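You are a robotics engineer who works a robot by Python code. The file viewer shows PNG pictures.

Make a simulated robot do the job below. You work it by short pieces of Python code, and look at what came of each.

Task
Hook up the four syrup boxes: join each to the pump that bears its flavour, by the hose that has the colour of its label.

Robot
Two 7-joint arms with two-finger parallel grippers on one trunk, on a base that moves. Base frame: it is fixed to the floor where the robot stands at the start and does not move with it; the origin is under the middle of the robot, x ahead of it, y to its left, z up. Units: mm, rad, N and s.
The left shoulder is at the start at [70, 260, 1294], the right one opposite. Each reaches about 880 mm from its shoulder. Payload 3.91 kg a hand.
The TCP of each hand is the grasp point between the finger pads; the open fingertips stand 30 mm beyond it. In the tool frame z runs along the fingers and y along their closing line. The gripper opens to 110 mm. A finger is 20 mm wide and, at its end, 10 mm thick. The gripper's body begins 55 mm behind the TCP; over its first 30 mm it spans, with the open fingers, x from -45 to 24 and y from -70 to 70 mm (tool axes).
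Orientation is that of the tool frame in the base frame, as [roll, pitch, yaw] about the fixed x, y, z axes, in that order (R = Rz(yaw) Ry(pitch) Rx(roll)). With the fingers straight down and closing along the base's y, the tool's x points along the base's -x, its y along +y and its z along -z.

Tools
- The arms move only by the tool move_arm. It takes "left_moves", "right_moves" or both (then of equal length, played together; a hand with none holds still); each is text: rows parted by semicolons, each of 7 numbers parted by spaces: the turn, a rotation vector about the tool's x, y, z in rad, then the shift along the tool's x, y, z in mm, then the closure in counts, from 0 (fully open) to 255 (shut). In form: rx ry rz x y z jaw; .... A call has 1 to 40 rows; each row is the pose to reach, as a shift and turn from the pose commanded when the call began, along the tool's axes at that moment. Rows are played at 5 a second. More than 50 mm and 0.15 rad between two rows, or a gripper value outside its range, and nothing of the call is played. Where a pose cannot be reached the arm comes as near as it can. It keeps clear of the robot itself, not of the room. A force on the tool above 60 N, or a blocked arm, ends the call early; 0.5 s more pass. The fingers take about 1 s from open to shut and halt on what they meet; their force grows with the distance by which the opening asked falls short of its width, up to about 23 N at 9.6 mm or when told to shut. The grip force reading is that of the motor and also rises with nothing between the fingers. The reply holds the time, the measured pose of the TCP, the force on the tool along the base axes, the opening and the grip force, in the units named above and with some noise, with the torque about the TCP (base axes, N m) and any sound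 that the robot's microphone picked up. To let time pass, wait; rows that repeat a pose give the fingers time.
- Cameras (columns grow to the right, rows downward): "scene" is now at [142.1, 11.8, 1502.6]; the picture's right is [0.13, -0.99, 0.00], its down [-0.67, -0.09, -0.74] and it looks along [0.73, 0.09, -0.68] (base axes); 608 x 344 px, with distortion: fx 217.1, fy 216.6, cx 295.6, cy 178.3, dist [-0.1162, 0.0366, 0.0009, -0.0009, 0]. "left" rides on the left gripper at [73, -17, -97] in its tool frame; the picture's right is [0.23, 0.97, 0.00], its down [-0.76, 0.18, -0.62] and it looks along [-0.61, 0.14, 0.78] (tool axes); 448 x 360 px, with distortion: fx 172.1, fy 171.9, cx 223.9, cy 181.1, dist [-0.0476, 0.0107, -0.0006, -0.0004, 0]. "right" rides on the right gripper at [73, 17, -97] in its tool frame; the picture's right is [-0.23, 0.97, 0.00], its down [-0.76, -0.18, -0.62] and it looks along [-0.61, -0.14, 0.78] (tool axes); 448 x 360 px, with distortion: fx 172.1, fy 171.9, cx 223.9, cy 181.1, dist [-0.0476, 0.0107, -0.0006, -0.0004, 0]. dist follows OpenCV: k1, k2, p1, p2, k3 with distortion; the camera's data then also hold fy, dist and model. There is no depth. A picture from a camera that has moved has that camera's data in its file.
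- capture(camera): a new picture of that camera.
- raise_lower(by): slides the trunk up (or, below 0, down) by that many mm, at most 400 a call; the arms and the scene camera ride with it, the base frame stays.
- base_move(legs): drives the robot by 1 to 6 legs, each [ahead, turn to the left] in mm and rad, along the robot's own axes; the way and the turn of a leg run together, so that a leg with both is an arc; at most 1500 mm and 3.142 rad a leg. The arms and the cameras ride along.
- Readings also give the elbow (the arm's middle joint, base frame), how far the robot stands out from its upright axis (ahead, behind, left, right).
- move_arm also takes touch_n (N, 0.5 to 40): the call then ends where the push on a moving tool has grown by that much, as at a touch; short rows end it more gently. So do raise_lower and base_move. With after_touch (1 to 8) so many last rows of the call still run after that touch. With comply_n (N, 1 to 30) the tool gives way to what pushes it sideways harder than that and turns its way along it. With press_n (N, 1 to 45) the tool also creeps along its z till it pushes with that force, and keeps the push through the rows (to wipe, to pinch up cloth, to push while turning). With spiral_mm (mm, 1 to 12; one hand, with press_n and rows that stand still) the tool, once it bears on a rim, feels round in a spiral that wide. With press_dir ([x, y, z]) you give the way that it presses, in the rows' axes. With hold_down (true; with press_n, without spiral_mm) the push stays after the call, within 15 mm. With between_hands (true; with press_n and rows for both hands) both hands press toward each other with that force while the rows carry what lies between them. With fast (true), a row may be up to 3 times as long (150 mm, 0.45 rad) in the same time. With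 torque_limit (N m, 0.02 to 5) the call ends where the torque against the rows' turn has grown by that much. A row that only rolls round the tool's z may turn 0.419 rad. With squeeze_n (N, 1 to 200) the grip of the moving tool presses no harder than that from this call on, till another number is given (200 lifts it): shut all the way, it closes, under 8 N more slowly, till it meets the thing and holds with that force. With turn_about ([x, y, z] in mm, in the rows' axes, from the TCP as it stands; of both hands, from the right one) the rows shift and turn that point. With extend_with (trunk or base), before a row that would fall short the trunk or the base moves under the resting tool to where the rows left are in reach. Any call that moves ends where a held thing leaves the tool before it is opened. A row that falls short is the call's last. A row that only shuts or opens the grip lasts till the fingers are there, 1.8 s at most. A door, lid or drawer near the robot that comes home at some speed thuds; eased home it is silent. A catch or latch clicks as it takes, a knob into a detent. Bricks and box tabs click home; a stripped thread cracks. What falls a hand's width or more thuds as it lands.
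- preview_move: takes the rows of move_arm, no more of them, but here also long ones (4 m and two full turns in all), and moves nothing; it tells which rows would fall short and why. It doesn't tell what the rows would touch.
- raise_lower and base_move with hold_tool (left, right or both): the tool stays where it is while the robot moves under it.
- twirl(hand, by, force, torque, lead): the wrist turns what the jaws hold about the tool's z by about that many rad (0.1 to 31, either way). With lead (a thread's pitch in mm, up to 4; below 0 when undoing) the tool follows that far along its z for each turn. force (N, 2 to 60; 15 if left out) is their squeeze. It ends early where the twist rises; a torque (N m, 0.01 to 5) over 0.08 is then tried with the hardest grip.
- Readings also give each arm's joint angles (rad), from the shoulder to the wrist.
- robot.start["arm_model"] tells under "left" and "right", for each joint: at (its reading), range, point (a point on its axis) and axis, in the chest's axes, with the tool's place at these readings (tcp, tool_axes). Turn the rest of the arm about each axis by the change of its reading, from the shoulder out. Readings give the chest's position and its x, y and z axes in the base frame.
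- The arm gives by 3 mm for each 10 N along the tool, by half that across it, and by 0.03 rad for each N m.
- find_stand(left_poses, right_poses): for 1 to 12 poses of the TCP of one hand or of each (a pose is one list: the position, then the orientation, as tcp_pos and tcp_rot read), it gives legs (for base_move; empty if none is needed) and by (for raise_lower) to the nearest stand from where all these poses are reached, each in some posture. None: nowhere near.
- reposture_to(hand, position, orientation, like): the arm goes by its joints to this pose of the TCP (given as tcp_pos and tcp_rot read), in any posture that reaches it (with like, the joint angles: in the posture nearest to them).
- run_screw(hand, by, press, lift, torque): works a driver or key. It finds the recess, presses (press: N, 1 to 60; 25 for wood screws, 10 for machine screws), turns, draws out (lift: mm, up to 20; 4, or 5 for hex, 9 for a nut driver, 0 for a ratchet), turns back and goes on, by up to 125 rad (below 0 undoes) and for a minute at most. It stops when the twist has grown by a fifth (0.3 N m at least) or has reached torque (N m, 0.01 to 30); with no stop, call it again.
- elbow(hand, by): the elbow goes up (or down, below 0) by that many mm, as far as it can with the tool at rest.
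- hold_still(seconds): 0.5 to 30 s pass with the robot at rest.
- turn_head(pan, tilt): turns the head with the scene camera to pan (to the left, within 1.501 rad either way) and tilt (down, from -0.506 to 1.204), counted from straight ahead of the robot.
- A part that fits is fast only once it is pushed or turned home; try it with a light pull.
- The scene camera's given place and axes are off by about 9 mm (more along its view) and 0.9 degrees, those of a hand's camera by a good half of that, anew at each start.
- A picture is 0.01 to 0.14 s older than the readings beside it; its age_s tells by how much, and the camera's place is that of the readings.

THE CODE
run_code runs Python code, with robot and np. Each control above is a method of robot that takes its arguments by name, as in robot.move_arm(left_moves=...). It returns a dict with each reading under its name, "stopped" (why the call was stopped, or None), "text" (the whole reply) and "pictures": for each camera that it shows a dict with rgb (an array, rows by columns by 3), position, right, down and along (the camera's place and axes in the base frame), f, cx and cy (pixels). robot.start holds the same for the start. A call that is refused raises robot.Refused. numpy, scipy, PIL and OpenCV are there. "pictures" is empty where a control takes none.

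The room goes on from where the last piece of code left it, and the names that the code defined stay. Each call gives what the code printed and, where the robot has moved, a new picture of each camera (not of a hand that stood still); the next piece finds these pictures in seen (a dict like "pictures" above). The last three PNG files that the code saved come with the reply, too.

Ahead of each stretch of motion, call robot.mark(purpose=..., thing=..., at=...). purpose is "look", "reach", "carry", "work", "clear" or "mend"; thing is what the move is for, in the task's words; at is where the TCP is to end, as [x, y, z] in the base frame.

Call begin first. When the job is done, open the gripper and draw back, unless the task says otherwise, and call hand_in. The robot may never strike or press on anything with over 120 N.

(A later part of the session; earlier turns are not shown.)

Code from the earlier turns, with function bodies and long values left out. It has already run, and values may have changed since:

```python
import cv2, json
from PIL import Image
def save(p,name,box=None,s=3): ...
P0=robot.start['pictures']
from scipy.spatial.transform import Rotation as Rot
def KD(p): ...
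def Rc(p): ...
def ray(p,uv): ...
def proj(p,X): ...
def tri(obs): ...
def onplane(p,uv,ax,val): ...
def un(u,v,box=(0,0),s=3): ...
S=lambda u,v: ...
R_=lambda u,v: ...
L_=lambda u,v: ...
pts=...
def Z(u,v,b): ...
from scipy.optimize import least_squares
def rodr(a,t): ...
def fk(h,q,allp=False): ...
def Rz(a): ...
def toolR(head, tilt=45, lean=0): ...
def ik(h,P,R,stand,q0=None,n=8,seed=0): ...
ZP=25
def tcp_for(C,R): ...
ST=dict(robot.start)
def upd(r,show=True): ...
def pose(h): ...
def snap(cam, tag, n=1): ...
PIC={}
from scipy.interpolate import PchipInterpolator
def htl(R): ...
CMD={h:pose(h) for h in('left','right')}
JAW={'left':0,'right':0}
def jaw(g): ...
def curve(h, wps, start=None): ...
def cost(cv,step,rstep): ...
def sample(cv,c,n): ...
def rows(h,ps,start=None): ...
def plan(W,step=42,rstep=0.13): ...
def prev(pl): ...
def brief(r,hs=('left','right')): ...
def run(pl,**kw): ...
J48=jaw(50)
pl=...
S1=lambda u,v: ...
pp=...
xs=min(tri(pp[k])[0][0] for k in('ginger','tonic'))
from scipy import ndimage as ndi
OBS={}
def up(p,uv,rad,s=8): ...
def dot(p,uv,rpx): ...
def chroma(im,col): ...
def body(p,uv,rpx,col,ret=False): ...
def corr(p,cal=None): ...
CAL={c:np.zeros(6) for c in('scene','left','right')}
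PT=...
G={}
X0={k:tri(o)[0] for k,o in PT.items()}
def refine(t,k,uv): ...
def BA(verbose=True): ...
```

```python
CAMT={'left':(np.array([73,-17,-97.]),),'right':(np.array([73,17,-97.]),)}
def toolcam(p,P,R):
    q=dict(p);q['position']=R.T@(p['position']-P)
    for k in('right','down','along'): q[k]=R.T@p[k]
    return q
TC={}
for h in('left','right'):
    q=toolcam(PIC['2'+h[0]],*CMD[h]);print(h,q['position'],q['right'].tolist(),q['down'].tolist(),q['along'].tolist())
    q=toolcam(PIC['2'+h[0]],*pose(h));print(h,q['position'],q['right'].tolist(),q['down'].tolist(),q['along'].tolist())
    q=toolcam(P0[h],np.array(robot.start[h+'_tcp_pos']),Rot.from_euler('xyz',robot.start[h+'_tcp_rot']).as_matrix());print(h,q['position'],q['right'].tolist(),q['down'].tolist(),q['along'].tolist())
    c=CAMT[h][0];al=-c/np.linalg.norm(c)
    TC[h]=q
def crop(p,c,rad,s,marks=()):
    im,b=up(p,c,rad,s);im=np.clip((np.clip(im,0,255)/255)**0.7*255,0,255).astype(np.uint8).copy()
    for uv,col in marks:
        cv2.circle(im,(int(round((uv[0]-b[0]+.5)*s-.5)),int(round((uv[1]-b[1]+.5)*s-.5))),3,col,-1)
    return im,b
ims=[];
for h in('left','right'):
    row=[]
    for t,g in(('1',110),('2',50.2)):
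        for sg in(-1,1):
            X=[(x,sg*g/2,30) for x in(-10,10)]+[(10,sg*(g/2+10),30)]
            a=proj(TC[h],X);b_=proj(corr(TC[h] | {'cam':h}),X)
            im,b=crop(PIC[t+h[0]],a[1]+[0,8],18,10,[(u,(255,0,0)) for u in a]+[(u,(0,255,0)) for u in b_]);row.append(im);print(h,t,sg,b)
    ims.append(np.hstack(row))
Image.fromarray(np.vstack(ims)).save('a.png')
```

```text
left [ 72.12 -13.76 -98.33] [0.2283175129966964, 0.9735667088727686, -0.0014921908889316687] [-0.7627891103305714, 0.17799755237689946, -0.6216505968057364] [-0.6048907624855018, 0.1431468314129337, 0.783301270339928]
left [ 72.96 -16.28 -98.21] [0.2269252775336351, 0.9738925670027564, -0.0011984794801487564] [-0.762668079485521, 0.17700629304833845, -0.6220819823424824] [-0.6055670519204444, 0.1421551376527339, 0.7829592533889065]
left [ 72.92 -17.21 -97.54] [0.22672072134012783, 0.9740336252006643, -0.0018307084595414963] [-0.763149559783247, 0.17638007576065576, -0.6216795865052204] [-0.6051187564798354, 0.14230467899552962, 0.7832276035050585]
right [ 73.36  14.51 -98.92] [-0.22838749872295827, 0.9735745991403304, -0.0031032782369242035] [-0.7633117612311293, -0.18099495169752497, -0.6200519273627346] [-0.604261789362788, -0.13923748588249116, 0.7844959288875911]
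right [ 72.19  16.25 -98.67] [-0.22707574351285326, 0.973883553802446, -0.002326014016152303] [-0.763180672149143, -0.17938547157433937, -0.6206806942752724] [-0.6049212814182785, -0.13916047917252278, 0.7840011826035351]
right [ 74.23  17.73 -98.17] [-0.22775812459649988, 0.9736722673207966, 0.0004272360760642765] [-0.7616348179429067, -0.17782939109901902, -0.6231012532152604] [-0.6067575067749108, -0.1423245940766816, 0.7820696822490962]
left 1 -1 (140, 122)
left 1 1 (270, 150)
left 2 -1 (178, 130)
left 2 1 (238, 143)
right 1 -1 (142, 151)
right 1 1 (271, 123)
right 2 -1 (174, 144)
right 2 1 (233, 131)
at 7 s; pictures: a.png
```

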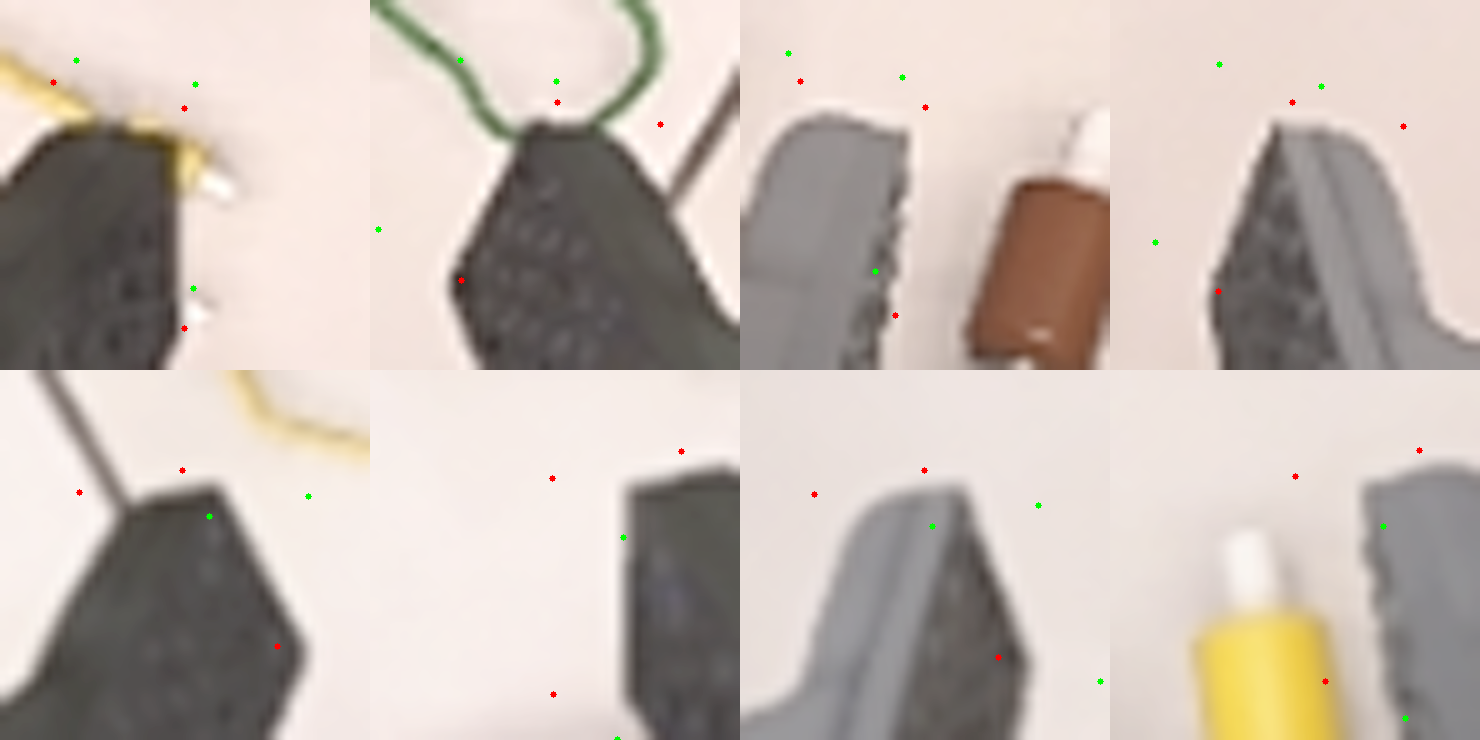

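```python
for h,sg in(('left',-1),('right',1)):
    al=np.array([-0.6052,-sg*0.1415,0.7833]);al/=np.linalg.norm(al);rt=np.array([-sg*0.2275,0.9738,0]);rt-=al*(rt@al);rt/=np.linalg.norm(rt)
    TC[h]=dict(P0[h],cam=h,position=np.array([73,sg*16.9,-97.6]),right=rt,along=al,down=np.cross(al,rt))
FO=[('left',110,-1,1,(176,145),(140,122)),('left',110,1,1,(162,121),(270,150)),('left',110,1,-1,(80,283),(270,150)),('left',50.2,-1,1,(168,130),(178,130)),('left',50.2,1,1,(166,123),(238,143)),('left',50.2,1,-1,(101,290),(238,143)),
('right',110,-1,1,(219,114),(142,151)),('right',110,-1,-1,(308,285),(142,151)),('right',110,1,1,(257,118),(271,123)),('right',50.2,-1,1,(224,114),(174,144)),('right',50.2,-1,-1,(291,293),(174,144)),('right',50.2,1,1,(252,116),(233,131))]
FP=np.array([9.,30,0]);DP={}
def BA(verbose=True,sp=1.0,sr=.004,show=None):
    global FP
    ks=sorted({k for t,k in OBS});ts=sorted({t for t,k in OBS});cams=['scene','left','right']
    ob={t:[k for k in ks if (t,k) in OBS] for t in ts};U=np.array([1,1,1,.001,.001,.001])
    def unpack(x):
        cal={c:x[6*i:6*i+6]*U for i,c in enumerate(cams)}
        dp={t:x[18+6*i:24+6*i]*U for i,t in enumerate(ts)};o=18+6*len(ts)
        return cal,dp,{k:x[o+3*i:o+3*i+3] for i,k in enumerate(ks)},x[-3:]
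    def res(x,det=False):
        cal,dp,X,fp=unpack(x);r=[];D={}
        for t in ts:
            p=corr(PIC[t],cal[PIC[t]['cam']]+dp[t]);e=np.atleast_2d(proj(p,[X[k] for k in ob[t]]))-np.array([OBS[(t,k)] for k in ob[t]])
            r.append((e/np.array([[.2 if k[0] in'bp' else .4] for k in ob[t]])).ravel());D[t]=dict(zip(ob[t],e.round(1).tolist()))
            r.append(dp[t]/np.array([sp,sp,sp,sr,sr,sr])*(2 if PIC[t]['cam']=='scene' else 1))
        for c in cams: r.append(cal[c]/(np.array([5,5,8,.01,.01,.01])*(1 if c=='scene' else .6)))
        for h in('left','right'):
            F=[f for f in FO if f[0]==h]
            e=proj(corr(TC[h],cal[h]),[(f[3]*fp[0],f[2]*(f[1]/2+fp[2]),fp[1]) for f in F])-np.array([un(*f[4],f[5],10) for f in F])
            r.append(e.ravel()/.35);D['fing'+h]=e.round(1).tolist()
        r.append((fp-[9.5,30,0])/[1,.5,.4])
        r.append(np.concatenate([(X[k]-X0[k])/300 for k in ks]))
        for grp,sg in((['Gn','Gf','Rn','Rf','Bn','Bf','Yn','Yf'],.5),(['bC','bL','bT','bG'],.3),(['pL','pC','pG','pT'],.3)):
            z=np.array([X[k][2] for k in grp if k in X]);r.append((z-z.mean())/sg)
        return D if det else np.concatenate(r)
    x=np.r_[np.concatenate([CAL[c]/U for c in cams]),np.concatenate([DP.get(t,np.zeros(6))/U for t in ts]),np.concatenate([X0[k] for k in ks]),FP]
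    s=least_squares(res,x,loss='soft_l1',f_scale=2,max_nfev=20)
    cal,dp,X,FP=unpack(s.x);sd=np.sqrt(np.diag(np.linalg.inv(s.jac.T@s.jac)));_,_,SX,_=unpack(sd)
    CAL.update(cal);X0.update(X);DP.update(dp)
    for c in cams: print(c,cal[c][:3],np.degrees(cal[c][3:]))
    for k in ks:
        if show is None or k in show: print(k,X[k].round(1),SX[k].round(1))
    if verbose:
        for t,d in res(s.x,True).items(): print(t,d,(dp[t][:3].round(1),np.degrees(dp[t][3:])) if t in dp else '')
    print('cost',s.cost,'finger',FP)
BA()
print(ST['robot x, y, heading'],ST['chest position'],ST['chest axes'])
```

```text
scene [ 6.4  -1.17  7.06] [0.   0.54 1.  ]
left [ 0.95  0.26 -3.57] [ 0.31 -0.04  0.43]
right [-1.29 -1.02  1.02] [ 0.1  -0.9  -0.27]
Bf [552.2 -79.3 871.3] [1.1 1.1 1.5]
Bn [485.1 -98.5 871.2] [1.1 1.1 1.4]
Gf [518.7 187.4 871. ] [1.2 1.2 1.5]
Gn [459.3 227.1 871. ] [1.2 1.3 1.5]
Rf [700.5 217.7 871.2] [1.2 1.1 1.5]
Rn [635.1 182.9 871.8] [1.1 1.1 1.5]
Yf [791.9 -92.9 871.1] [1.5 1.3 1.5]
Yn [733.5 -85.1 870.9] [1.3 1.1 1.5]
bC [841.9 307.9 908.4] [1.7 1.4 1.4]
bG [ 880.5 -266.7  908.5] [1.6 1.4 1.4]
bL [833.9 117.4 908.5] [1.2 1.1 1.4]
bT [867.3 -66.8 908.5] [1.3 1.1 1.4]
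pC [ 898.3  136.1 1147.9] [5.3 1.8 3.1]
pG [ 911.7  -63.  1147.9] [5.6 1.5 3.1]
pL [ 884.9  333.5 1147.9] [5.5 2.9 3.1]
pT [ 925.3 -262.9 1147.9] [6.  2.6 3.1]
0l {'Bf': [-0.4, 0.4], 'Bn': [0.3, -0.1], 'Gf': [-0.1, -0.1], 'Gn': [0.3, 0.3], 'Rf': [0.0, 0.1], 'Rn': [0.0, 0.0], 'Yf': [-0.0, 0.2], 'Yn': [0.1, 0.3], 'bC': [0.0, -0.1], 'bL': [0.0, -0.1], 'bT': [-0.1, -0.1]} (array([0.1, 0. , 0.1]), array([ 0.1 ,  0.01, -0.02]))
0r {'Bf': [0.4, -0.2], 'Bn': [0.6, -0.3], 'Gf': [-0.2, 0.0], 'Gn': [-0.5, -0.0], 'Yf': [0.1, -0.2], 'Yn': [-0.0, -0.1], 'bG': [0.0, 0.2], 'bL': [-0.2, -0.0], 'bT': [0.2, 0.1]} (array([ 0.4, -0.3,  0.2]), array([-0.07,  0.06, -0.23]))
0s {'Bf': [-0.3, -0.3], 'Bn': [-0.1, -0.1], 'Gf': [0.2, 0.0], 'Gn': [0.6, 0.3], 'Rf': [-0.0, -0.3], 'Rn': [-0.1, -0.3], 'Yf': [0.1, 0.1], 'Yn': [0.1, -0.2], 'bC': [-0.2, -0.0], 'bG': [0.1, 0.0], 'bT': [0.1, 0.1], 'pG': [-0.0, 0.0], 'pL': [-0.0, -0.0], 'pT': [-0.0, 0.0]} (array([ 0., -0.,  0.]), array([ 0.01, -0.01,  0.02]))
1s {'bG': [0.0, -0.0]} (array([ 0., -0., -0.]), array([ 0.  ,  0.03, -0.  ]))
2l {'Bf': [0.2, 0.6], 'Bn': [0.1, -0.1], 'Rf': [0.1, 0.1], 'Rn': [-0.1, 0.6], 'Yf': [-0.0, -0.1], 'Yn': [-0.8, -0.6], 'bC': [0.0, -0.1], 'bL': [-0.0, 0.0]} (array([-0.5,  0.6, -0.3]), array([-0.01, -0.04, -0.01]))
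2r {'Bf': [0.3, 0.4], 'Bn': [0.1, 0.4], 'Gf': [-0.1, -0.6], 'Gn': [-0.3, -0.3], 'Rf': [0.0, 0.1], 'Rn': [0.6, 0.7], 'Yn': [-0.9, 0.4], 'bG': [-0.0, -0.0], 'bL': [0.1, -0.1], 'bT': [0.0, -0.1]} (array([ 0.2,  1.1, -0.4]), array([-0.06, -0.18, -0.1 ]))
2s {'Bf': [-0.1, -0.2], 'Bn': [-0.0, -0.1], 'Gf': [0.1, 0.2], 'Gn': [-0.2, -0.1], 'Rf': [-0.0, -0.3], 'Rn': [0.0, -0.1], 'Yf': [-0.0, 0.1], 'Yn': [0.0, -0.0], 'bC': [-0.1, 0.0], 'bL': [0.0, 0.1], 'bT': [0.1, 0.0], 'pC': [-0.0, 0.0], 'pG': [0.0, -0.0], 'pL': [0.0, 0.0], 'pT': [0.0, -0.0]} (array([-0., -0.,  0.]), array([-0.01,  0.01,  0.02]))
fingleft [[0.1, -0.6], [0.1, -0.2], [-0.1, -0.1], [0.0, 0.2], [-0.1, 0.0], [-0.1, 0.6]] 
fingright [[-0.0, 0.0], [-0.1, -0.5], [0.1, 0.1], [-0.0, 0.1], [0.1, -0.1], [-0.1, 0.1]] 
cost 40.6548099781532 finger [ 9.31 29.73  0.66]
[166.4, 6.7, 0.067] [166.4, 6.4, 1295.6] [[0.9975, 0.0701, -0.0003], [-0.0701, 0.9975, 0.0], [0.0003, 0.0, 1.0]]
at 7 s; pictures: none, as the robot has not moved
```

```python
def cp(t): return corr(PIC[t],CAL[PIC[t]['cam']]+DP.get(t,0))
a,ba=crop(PIC['2l'],(187,150),34,10);b,bb=crop(PIC['2r'],(262,160),34,10);print(ba,bb)
Image.fromarray(np.hstack([a,b])).save('a.png')
for t,l in(('2l',[(40,450),(293,248),(366,238),(566,87)]),('2r',[(836,229),(712,40),(895,252),(1055,497),(1098,575)])):
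    print(t,[onplane(cp(t),un(*uv),2,860).round(1) for uv in l])
for uv in [(187,831),(416,849),(459,880),(710,898),(755,877),(1003,895),(1072,902),(1316,919)]:
    print(onplane(corr(PIC['1s']),un(*uv,(200,60),6),2,860))
```

```text
(153, 116) (228, 126)
2l [array([839.3, 386.7, 860. ]), array([849.8, 228.8, 860. ]), array([831. , 195.7, 860. ]), array([839.4,  40.5, 860. ])]
2r [array([842.1,  38.8, 860. ]), array([831.4, 195.9, 860. ]), array([864.1,  10.7, 860. ]), array([ 876.1, -145.7,  860. ]), array([ 877. , -188.6,  860. ])]
[839.25 385.78 860.  ]
[851.22 230.37 860.  ]
[830.58 196.33 860.  ]
[843.47  37.38 860.  ]
[865.48  10.86 860.  ]
[ 876.64 -146.54  860.  ]
[ 877.92 -190.32  860.  ]
[ 888.59 -347.37  860.  ]
at 7 s; pictures: a.png
```

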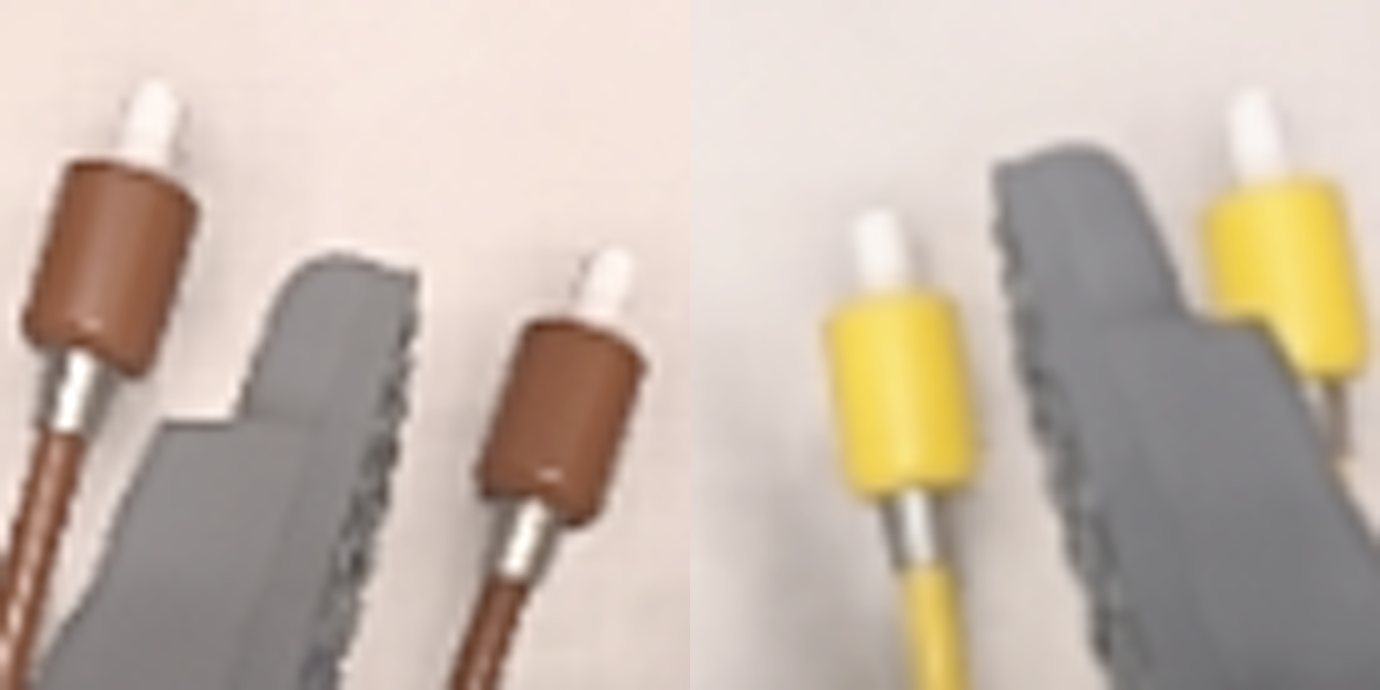

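```python
def W(t,uv,b,z=871,s=10): return onplane(cp(t),un(*uv,b,s),2,z)
for t,b,l in(('2l',ba,[(613,246),(511,578),(503,385),(624,420),(586,325),(533,510)]),('2l',ba,[(158,79),(62,432),(44,240),(178,275),(133,168),(85,360)]),('2r',bb,[(873-690,207),(925-690,565),(835-690,402),(972-690,385),(890-690,298),(912-690,495)])):
    X=[W(t,uv,b) for uv in l];d=X[0]-X[1]
    print(t,'head',np.degrees(np.arctan2(d[1],d[0])),'len',np.linalg.norm(d),'dia',np.linalg.norm(X[2]-X[3]),'body',np.linalg.norm(X[4]-X[5]),'nose',np.linalg.norm(X[0]-X[4]),'mid',(X[4]+X[5])/2)
```

```text
2l head -60.01954292497998 len 57.56875600889617 dia 20.14461473848979 body 31.836493648149453 nose 14.204460437663935 mid [635.98 182.29 871.  ]
2l head -55.84779678463146 len 59.24760208456715 dia 21.064752227145494 body 32.00451325136733 nose 15.35893428530985 mid [700.99 217.9  871.  ]
2r head 75.06369793694736 len 57.94022576768612 dia 21.44945147337453 body 31.66544540666971 nose 15.163032527319059 mid [734.82 -85.09 871.  ]
at 7 s; pictures: none, as the robot has not moved
```

```python
def u_(hd): return np.array([np.cos(np.radians(hd)),np.sin(np.radians(hd)),0])
Zv=np.array([0,0,1.])
gR=np.array([635.5,182.5,871]);gY=np.array([734.5,-85.1,871])
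pl=plan({'left':[(gR-6*u_(-60)+27*Zv,-60,45,J48)],'right':[(gY-6*u_(75)+27*Zv,75,45,J48)]},step=35)
robot.mark(purpose='reach',thing='brown and yellow hose plugs',at=pl['left'][-1][0].round().tolist())
run(pl)
for c in('left','right'): snap(c,'3'+c[0],3)
save(PIC['3l'],'a.png',None,3);save(PIC['3r'],'b.png',None,3)
def auto(t,ks,maxd=3):
    p=corr(PIC[t])
    for k in ks:
        uv=proj(p,X0[k]);r=refine(t,k,uv);r=refine(t,k,r);ok=np.linalg.norm(r-uv)<maxd
        print(t,k,uv,r-uv,ok)
        if ok: OBS[(t,k)]=r
for t in('3l','3r'): print(t,{k:proj(corr(PIC[t]),X).round().tolist() for k,X in X0.items() if (X-PIC[t]['position'])@PIC[t]['along']>20})
```

```text
left miss 1.5 mm 0.007 rad [-1.3 -0.1 -0.9]
right miss 2.0 mm 0.006 rad [-1.1  1.7 -0.1]
t 8.3 stopped: None
left C [631.4 187.6 897.2] head,tilt [-59.7  45.2] F [-0.2, 0.9, 0.5] T [0.0, 0.03, 0.04] gap 50.1 0.0 q [ 1.31  0.88 -2.    2.04 -0.24 -0.27 -1.9 ] elbow [449.7, 558.6, 1212.9]
right C [731.8 -89.1 898. ] head,tilt [75.2 45.3] F [-0.2, 0.1, 0.2] T [0.01, 0.0, 0.0] gap 50.4 0.0 q [ 1.37  0.73 -1.96  1.7  -0.33  0.05 -1.93] elbow [563.6, -463.6, 1219.4]
  > left joints allow a turn about the tool's z of: [1.047, -4.887]
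  > right joints allow a turn about the tool's z of: [5.236, -1.222]
3l {'bC': [-209.0, 67.0], 'bL': [89.0, -61.0], 'bT': [200.0, -195.0], 'bG': [313.0, -336.0], 'Gn': [321.0, 300.0], 'Gf': [300.0, 235.0], 'Rn': [218.0, 160.0], 'Rf': [142.0, 143.0], 'Bn': [424.0, 82.0], 'Bf': [385.0, 58.0], 'Yn': [288.0, -37.0], 'Yf': [258.0, -72.0]}
3r {'bC': [168.0, -236.0], 'bL': [237.0, -84.0], 'bT': [383.0, 48.0], 'bG': [723.0, 369.0], 'Gn': [-11.0, 60.0], 'Gf': [24.0, 61.0], 'Rn': [87.0, 20.0], 'Rf': [120.0, -24.0], 'Bn': [47.0, 262.0], 'Bf': [86.0, 225.0], 'Yn': [233.0, 161.0], 'Yf': [293.0, 141.0]}
at 8 s; pictures: scene, right, left, a.png, b.png
```

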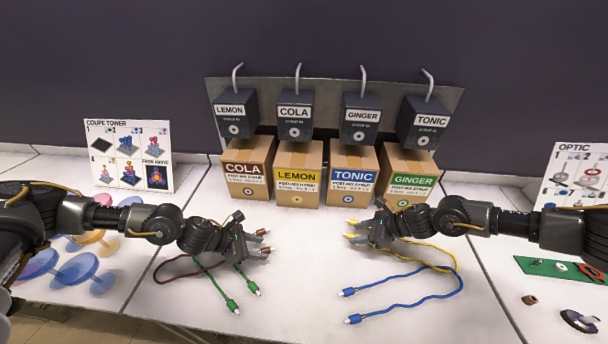

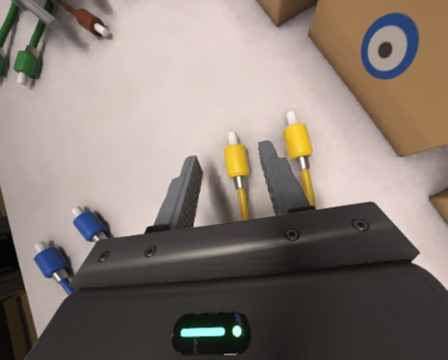

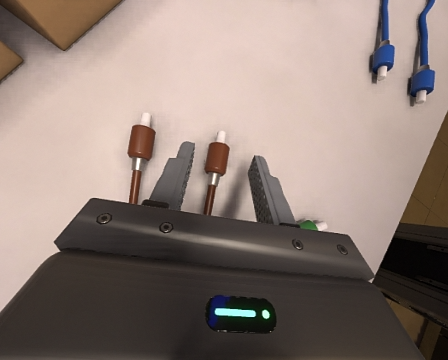

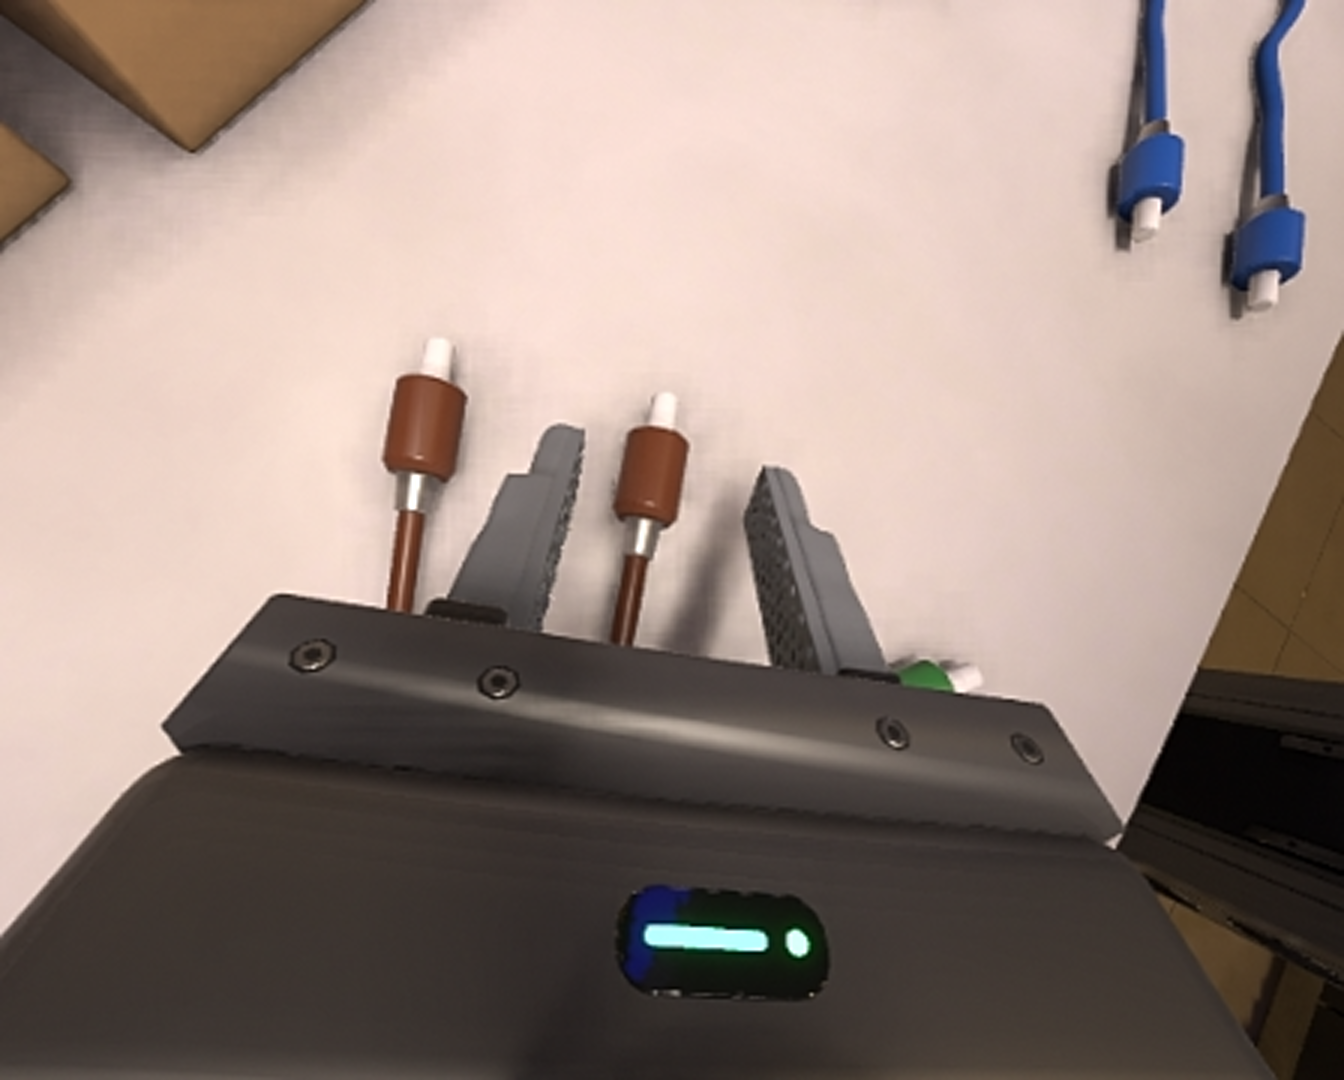

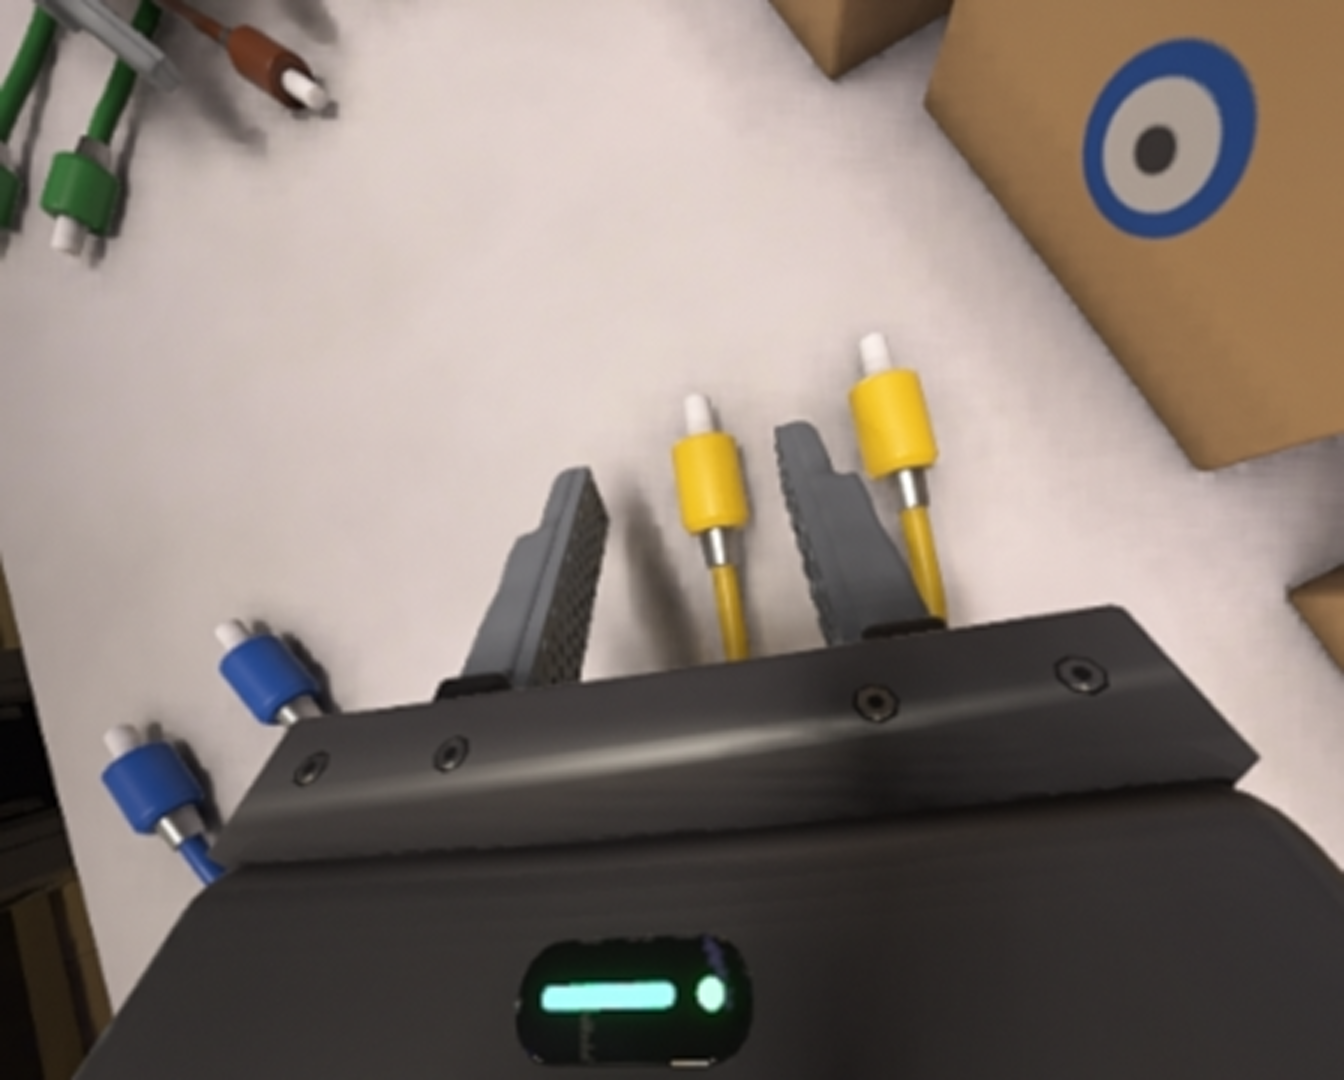

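```python
auto('3l',['Rn','Rf','Bn','Bf'],5);auto('3r',['Yn','Yf','Bn','Bf','bT','Gf'],5)
BA()
for t,l in(('3l',[(665,393),(637,555)]),('3r',[(696,394),(722,566)])):
    X=[onplane(cp(t),un(*uv),2,X0['Rn'][2]) for uv in l];d=X[0]-X[1];print(t,np.degrees(np.arctan2(d[1],d[0])),np.linalg.norm(d),X)
```

```text
3l Rn [217.74 159.8 ] [-0.76 -2.36] True
3l Rf [142.22 142.93] [-1.05 -1.4 ] True
3l Bn [424.16  82.49] [-0.49 -2.3 ] True
3l Bf [385.02  58.27] [-0.25 -2.93] True
3r Yn [233.   160.54] [3.11 0.  ] True
3r Yf [292.56 141.06] [ 4.53 -0.34] True
3r Bn [ 47.46 261.72] [ 1.94 -0.65] True
3r Bf [ 86.4  225.33] [ 1.11 -0.57] True
3r bT [382.59  48.19] [2.05 1.39] True
3r Gf [23.66 60.84] [2.53 1.97] True
scene [ 6.54 -0.83  7.15] [0.07 0.55 0.96]
left [ 1.02  0.27 -3.63] [ 0.28 -0.07  0.44]
right [-1.34 -0.65  0.85] [ 0.21 -0.88 -0.29]
Bf [553.3 -79.3 871.5] [0.8 0.8 1.1]
Bn [486.2 -98.7 870.8] [0.9 0.9 1.1]
Gf [519.1 186.6 870.7] [1.  1.  1.2]
Gn [460.2 226.9 870.6] [1.  1.1 1.2]
Rf [701.5 217.8 870.9] [0.9 0.8 1.2]
Rn [636.3 182.5 871.6] [0.8 0.8 1.2]
Yf [795.1 -93.6 870.7] [1.  0.8 1.2]
Yn [735.3 -85.6 870.6] [0.9 0.8 1.2]
bC [843.1 308.2 908.3] [1.4 1.1 1.2]
bG [ 881.8 -267.5  908.3] [1.4 1.2 1.2]
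bL [835.3 117.4 908.4] [0.9 0.8 1.1]
bT [868.6 -67.3 908.2] [1.1 0.8 1.2]
pC [ 899.4  136.2 1148.1] [5.3 1.7 3.1]
pG [ 913.1  -63.1 1148.1] [5.6 1.3 3.1]
pL [ 885.7  333.7 1148.1] [5.4 2.8 3.1]
pT [ 927.  -263.5 1148.1] [6.  2.5 3.1]
0l {'Bf': [-0.3, 0.5], 'Bn': [0.3, -0.1], 'Gf': [-0.2, -0.3], 'Gn': [0.2, 0.3], 'Rf': [0.1, 0.1], 'Rn': [-0.0, 0.1], 'Yf': [-0.1, 0.4], 'Yn': [0.1, 0.3], 'bC': [0.1, -0.1], 'bL': [0.0, -0.1], 'bT': [-0.1, -0.1]} (array([0.1, 0. , 0.2]), array([ 0.07,  0.01, -0.08]))
0r {'Bf': [0.5, -0.1], 'Bn': [0.7, -0.3], 'Gf': [-0.3, -0.1], 'Gn': [-0.5, -0.0], 'Yf': [0.1, 0.0], 'Yn': [-0.0, 0.0], 'bG': [-0.0, 0.1], 'bL': [-0.1, -0.0], 'bT': [0.1, 0.1]} (array([ 0.3, -0.1,  0.3]), array([-0.21,  0.02, -0.22]))
0s {'Bf': [-0.4, -0.4], 'Bn': [-0.2, -0.2], 'Gf': [0.4, 0.2], 'Gn': [0.6, 0.2], 'Rf': [-0.1, -0.3], 'Rn': [-0.1, -0.3], 'Yf': [0.1, -0.1], 'Yn': [0.1, -0.2], 'bC': [-0.2, -0.0], 'bG': [0.1, 0.1], 'bT': [0.1, 0.2], 'pG': [-0.0, 0.0], 'pL': [-0.0, -0.1], 'pT': [-0.0, 0.0]} (array([0., 0., 0.]), array([ 0.  , -0.01,  0.02]))
1s {'bG': [0.0, 0.0]} (array([ 0.,  0., -0.]), array([-0.01,  0.03, -0.  ]))
2l {'Bf': [0.4, 0.7], 'Bn': [0.0, 0.1], 'Rf': [0.0, 0.2], 'Rn': [-0.0, 0.4], 'Yf': [-0.5, -0.5], 'Yn': [-0.9, -0.6], 'bC': [0.0, -0.1], 'bL': [0.0, 0.1]} (array([-0.8,  0.3, -0.1]), array([ 0.12, -0.08, -0.08]))
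2r {'Bf': [0.1, 0.2], 'Bn': [0.1, 0.2], 'Gf': [-0.3, -0.2], 'Gn': [-0.3, -0.2], 'Rf': [-0.0, 0.2], 'Rn': [0.6, 0.7], 'Yn': [-0.5, 0.3], 'bG': [-0.0, -0.1], 'bL': [0.1, -0.1], 'bT': [0.0, 0.0]} (array([ 1. ,  1.1, -0.5]), array([-0.1 , -0.12, -0.07]))
2s {'Bf': [-0.2, -0.2], 'Bn': [-0.1, -0.2], 'Gf': [0.3, 0.5], 'Gn': [-0.2, -0.1], 'Rf': [-0.1, -0.3], 'Rn': [0.1, -0.2], 'Yf': [0.1, -0.2], 'Yn': [0.1, -0.1], 'bC': [-0.2, 0.0], 'bL': [0.0, 0.1], 'bT': [0.1, 0.1], 'pC': [-0.0, 0.0], 'pG': [0.0, -0.0], 'pL': [0.0, 0.0], 'pT': [0.0, -0.0]} (array([-0., -0.,  0.]), array([ 0.01, -0.  ,  0.01]))
3l {'Bf': [0.1, 0.2], 'Bn': [-0.0, -0.1], 'Rf': [0.0, -0.1], 'Rn': [-0.0, 0.1]} (array([0.1, 0.6, 0.2]), array([-0.18, -0.02,  0.17]))
3r {'Bf': [0.5, 0.3], 'Bn': [-0.0, 0.3], 'Gf': [0.2, -0.7], 'Yf': [-0.4, 0.2], 'Yn': [-0.2, 0.1], 'bT': [0.0, -0.1]} (array([-0.8,  0.2, -0.4]), array([ 0.18, -0.04, -0.08]))
fingleft [[0.1, -0.6], [0.2, -0.2], [-0.1, -0.1], [0.0, 0.2], [-0.0, 0.0], [-0.1, 0.6]] 
fingright [[0.0, -0.0], [-0.1, -0.5], [0.0, 0.1], [0.0, 0.1], [0.1, -0.1], [-0.1, 0.1]] 
cost 52.34215524869131 finger [ 9.32 29.61  0.67]
3l -60.46330448076005 56.28996847655533 [array([650.67, 157.71, 871.6 ]), array([622.92, 206.69, 871.6 ])]
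3r 74.15741522535986 58.37225385165931 [array([743.99, -56.25, 871.6 ]), array([ 728.06, -112.41,  871.6 ])]
at 8 s; pictures: none, as the robot has not moved
```

```python
def at(C,hd,j,tilt=45,lean=0):
    R=toolR(hd,tilt,lean);return (np.array(C,float)-R[:,2]*ZP,R,j)
gR=np.array([636.5,182.3,0]);gY=np.array([735.7,-85.4,0])
J34=jaw(36)
ps=[at(gR+z*Zv,-60.4,J34) for z in(884,876,872,869.5,867)]
robot.mark(purpose='reach',thing='brown hose plug',at=ps[-3][0].round().tolist())
r=run({'left':ps},touch_n=3)
```

```text
left miss 3.7 mm 0.003 rad [-0.5  0.   3.6]
t 10.3 stopped: stopped in row 5 (left hand): the force on the tool changed by as much as was asked; the commanded pose now lies on the row's line, as far along as the tool got
left C [636.1 182.3 870.7] head,tilt [-60.5  45.1] F [-0.6, 0.0, -0.8] T [-0.03, 0.02, -0.02] gap 36.1 0.1 q [ 1.25  0.84 -1.99  1.96 -0.2  -0.25 -1.94] elbow [455.3, 547.4, 1195.4]
  > left joints allow a turn about the tool's z of: [1.047, -5.061]
  > stopped in row 5 (left hand): the force on the tool changed by as much as was asked; the commanded pose now lies on the row's line, as far along as the tool got
at 10 s; pictures: scene, left
```

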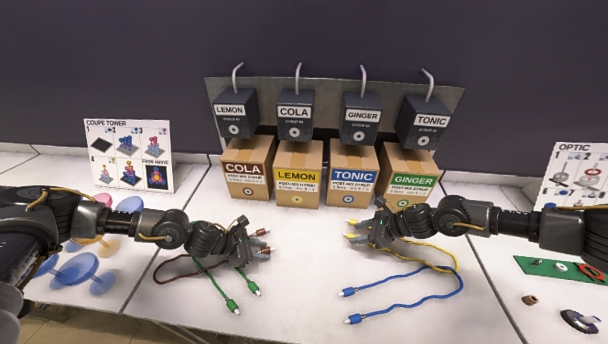

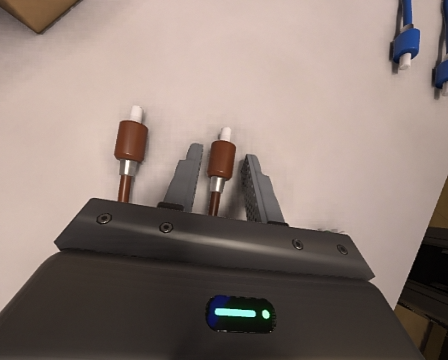

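```python
ZG=871.5
robot.mark(purpose='reach',thing='brown hose plug',at=at(gR+ZG*Zv,-60.4,0)[0].round().tolist())
r=run({'left':[at(gR+ZG*Zv,-60.4,J34),at(gR+ZG*Zv,-60.4,255),at(gR+ZG*Zv,-60.4,255)]})
snap('left','4l',2)
HD=4.0;U=u_(HD)
if 16<r['left_finger_gap']<25:
    pre=X0['bC']-56*U+0.5*Zv
    pl=plan({'left':[((642,184,915),-57,45,255),((712,268,945),-18,45,255),(pre,HD,45,255)]},step=30,rstep=.12)
    robot.mark(purpose='carry',thing='brown hose to COLA box',at=pl['left'][-1][0].round().tolist())
    run(pl);snap('left','5l',3)
    a,ba=crop(PIC['4l'],(222,140),70,5);b,bb=crop(PIC['5l'],(222,140),70,5);print(ba,bb)
    Image.fromarray(np.hstack([a,b])).save('a.png')
```

```text
left miss 1.2 mm 0.003 rad [-0.9 -0.8 -0.2]
t 11.4 stopped: None
left C [635.6 181.5 871.4] head,tilt [-60.5  45.1] F [-0.3, 0.0, 0.4] T [-0.03, -0.01, 0.0] gap 19.4 22.7 q [ 1.26  0.84 -1.99  1.96 -0.2  -0.25 -1.94] elbow [455.3, 547.4, 1195.4]
  > left joints allow a turn about the tool's z of: [1.047, -5.061]
left miss 127.6 mm 0.668 rad [-106.5  -61.6   34.1]
t 13.2 stopped: stopped in row 7 (left hand): the held thing left the tool; the commanded pose is now the measured one
left C [677.8 231.5 942.9] head,tilt [-34.3  45.1] F [-0.4, 0.3, 0.2] T [0.0, -0.02, -0.02] gap 0.0 17.6 q [ 1.37  0.92 -1.92  2.12 -0.33 -0.6  -1.5 ] elbow [440.9, 570.1, 1231.4]
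  > left joints allow a turn about the tool's z of: [1.571, -4.538]
  > stopped in row 7 (left hand): the held thing left the tool; the commanded pose is now the measured one
(152, 70) (152, 70)
at 13 s; pictures: scene, left, a.png
```

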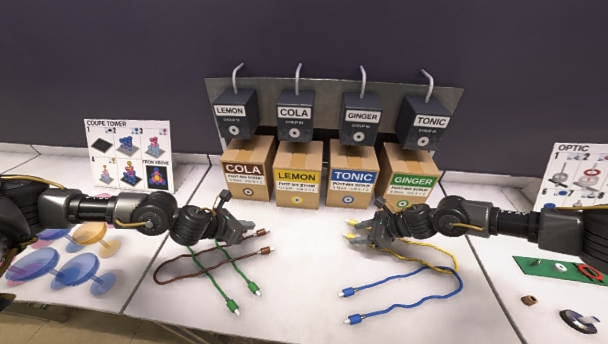

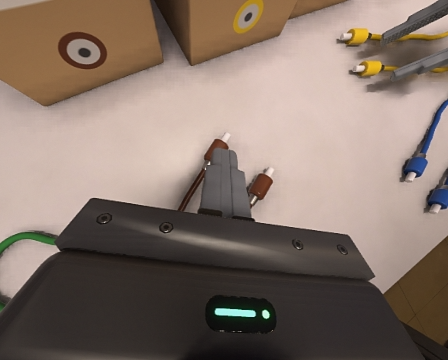

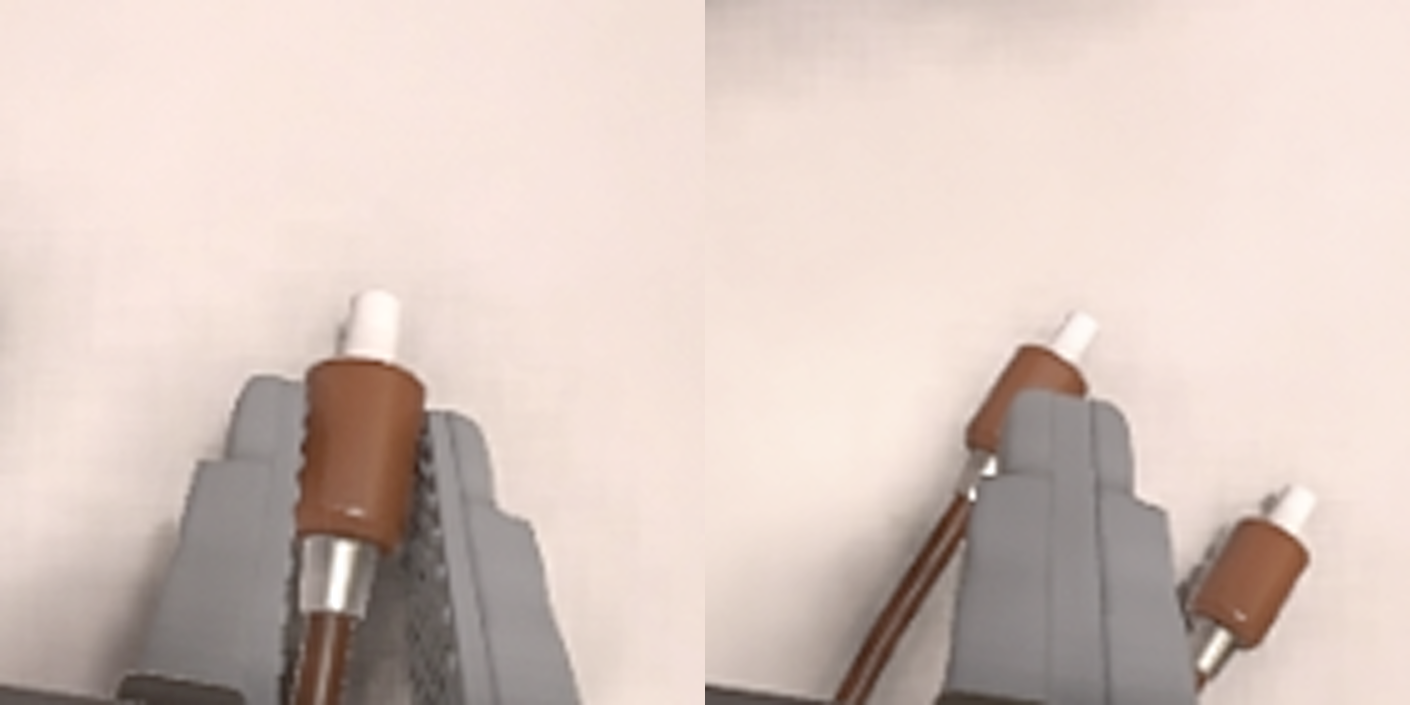

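```python
for t in('4l','5l'):
    p=corr(PIC[t]);uv=proj(p,X0['Rn']);r=refine(t,'Rn',uv);r=refine(t,'Rn',r);print(t,uv,r,onplane(p,r,2,871))
p=corr(PIC['5l'])
X=[onplane(p,un(*uv,bb,5),2,871) for uv in((1303-705,490),(1205-705,672))];d=X[0]-X[1];print(X,np.degrees(np.arctan2(d[1],d[0])))
p=corr(PIC['4l'])
X=[onplane(p,un(*uv,ba,5),2,871) for uv in((379,291),(331,614),(306,400),(424,425),(367,360),(342,545))];d=X[0]-X[1];print(X,np.degrees(np.arctan2(d[1],d[0])),np.linalg.norm(X[2]-X[3]))
snap('right','5r',3);snap('scene','5s',3)
save(PIC['5r'],'a.png',(0,0,200,130),7)
save(PIC['3l'],'b.png',(150,110,310,240),8)
save(PIC['5s'],'c.png',(190,195,300,300),10)
```

```text
4l [221.03 161.7 ] [223.88 159.55] [635.61 179.3  871.  ]
5l [261.15 186.49] [261.03 185.36] [637.62 181.76 871.  ]
[array([652.94, 157.99, 871.  ]), array([621.51, 204.03, 871.  ])] -55.67601730425494
[array([651.  , 154.93, 871.  ]), array([622.12, 204.48, 871.  ]), array([648.26, 178.74, 871.  ]), array([629.99, 168.7 , 871.  ]), array([644.77, 166.21, 871.  ]), array([627.93, 194.26, 871.  ])] -59.76297626079824 20.852284952002126
at 13 s; pictures: a.png, b.png, c.png
```

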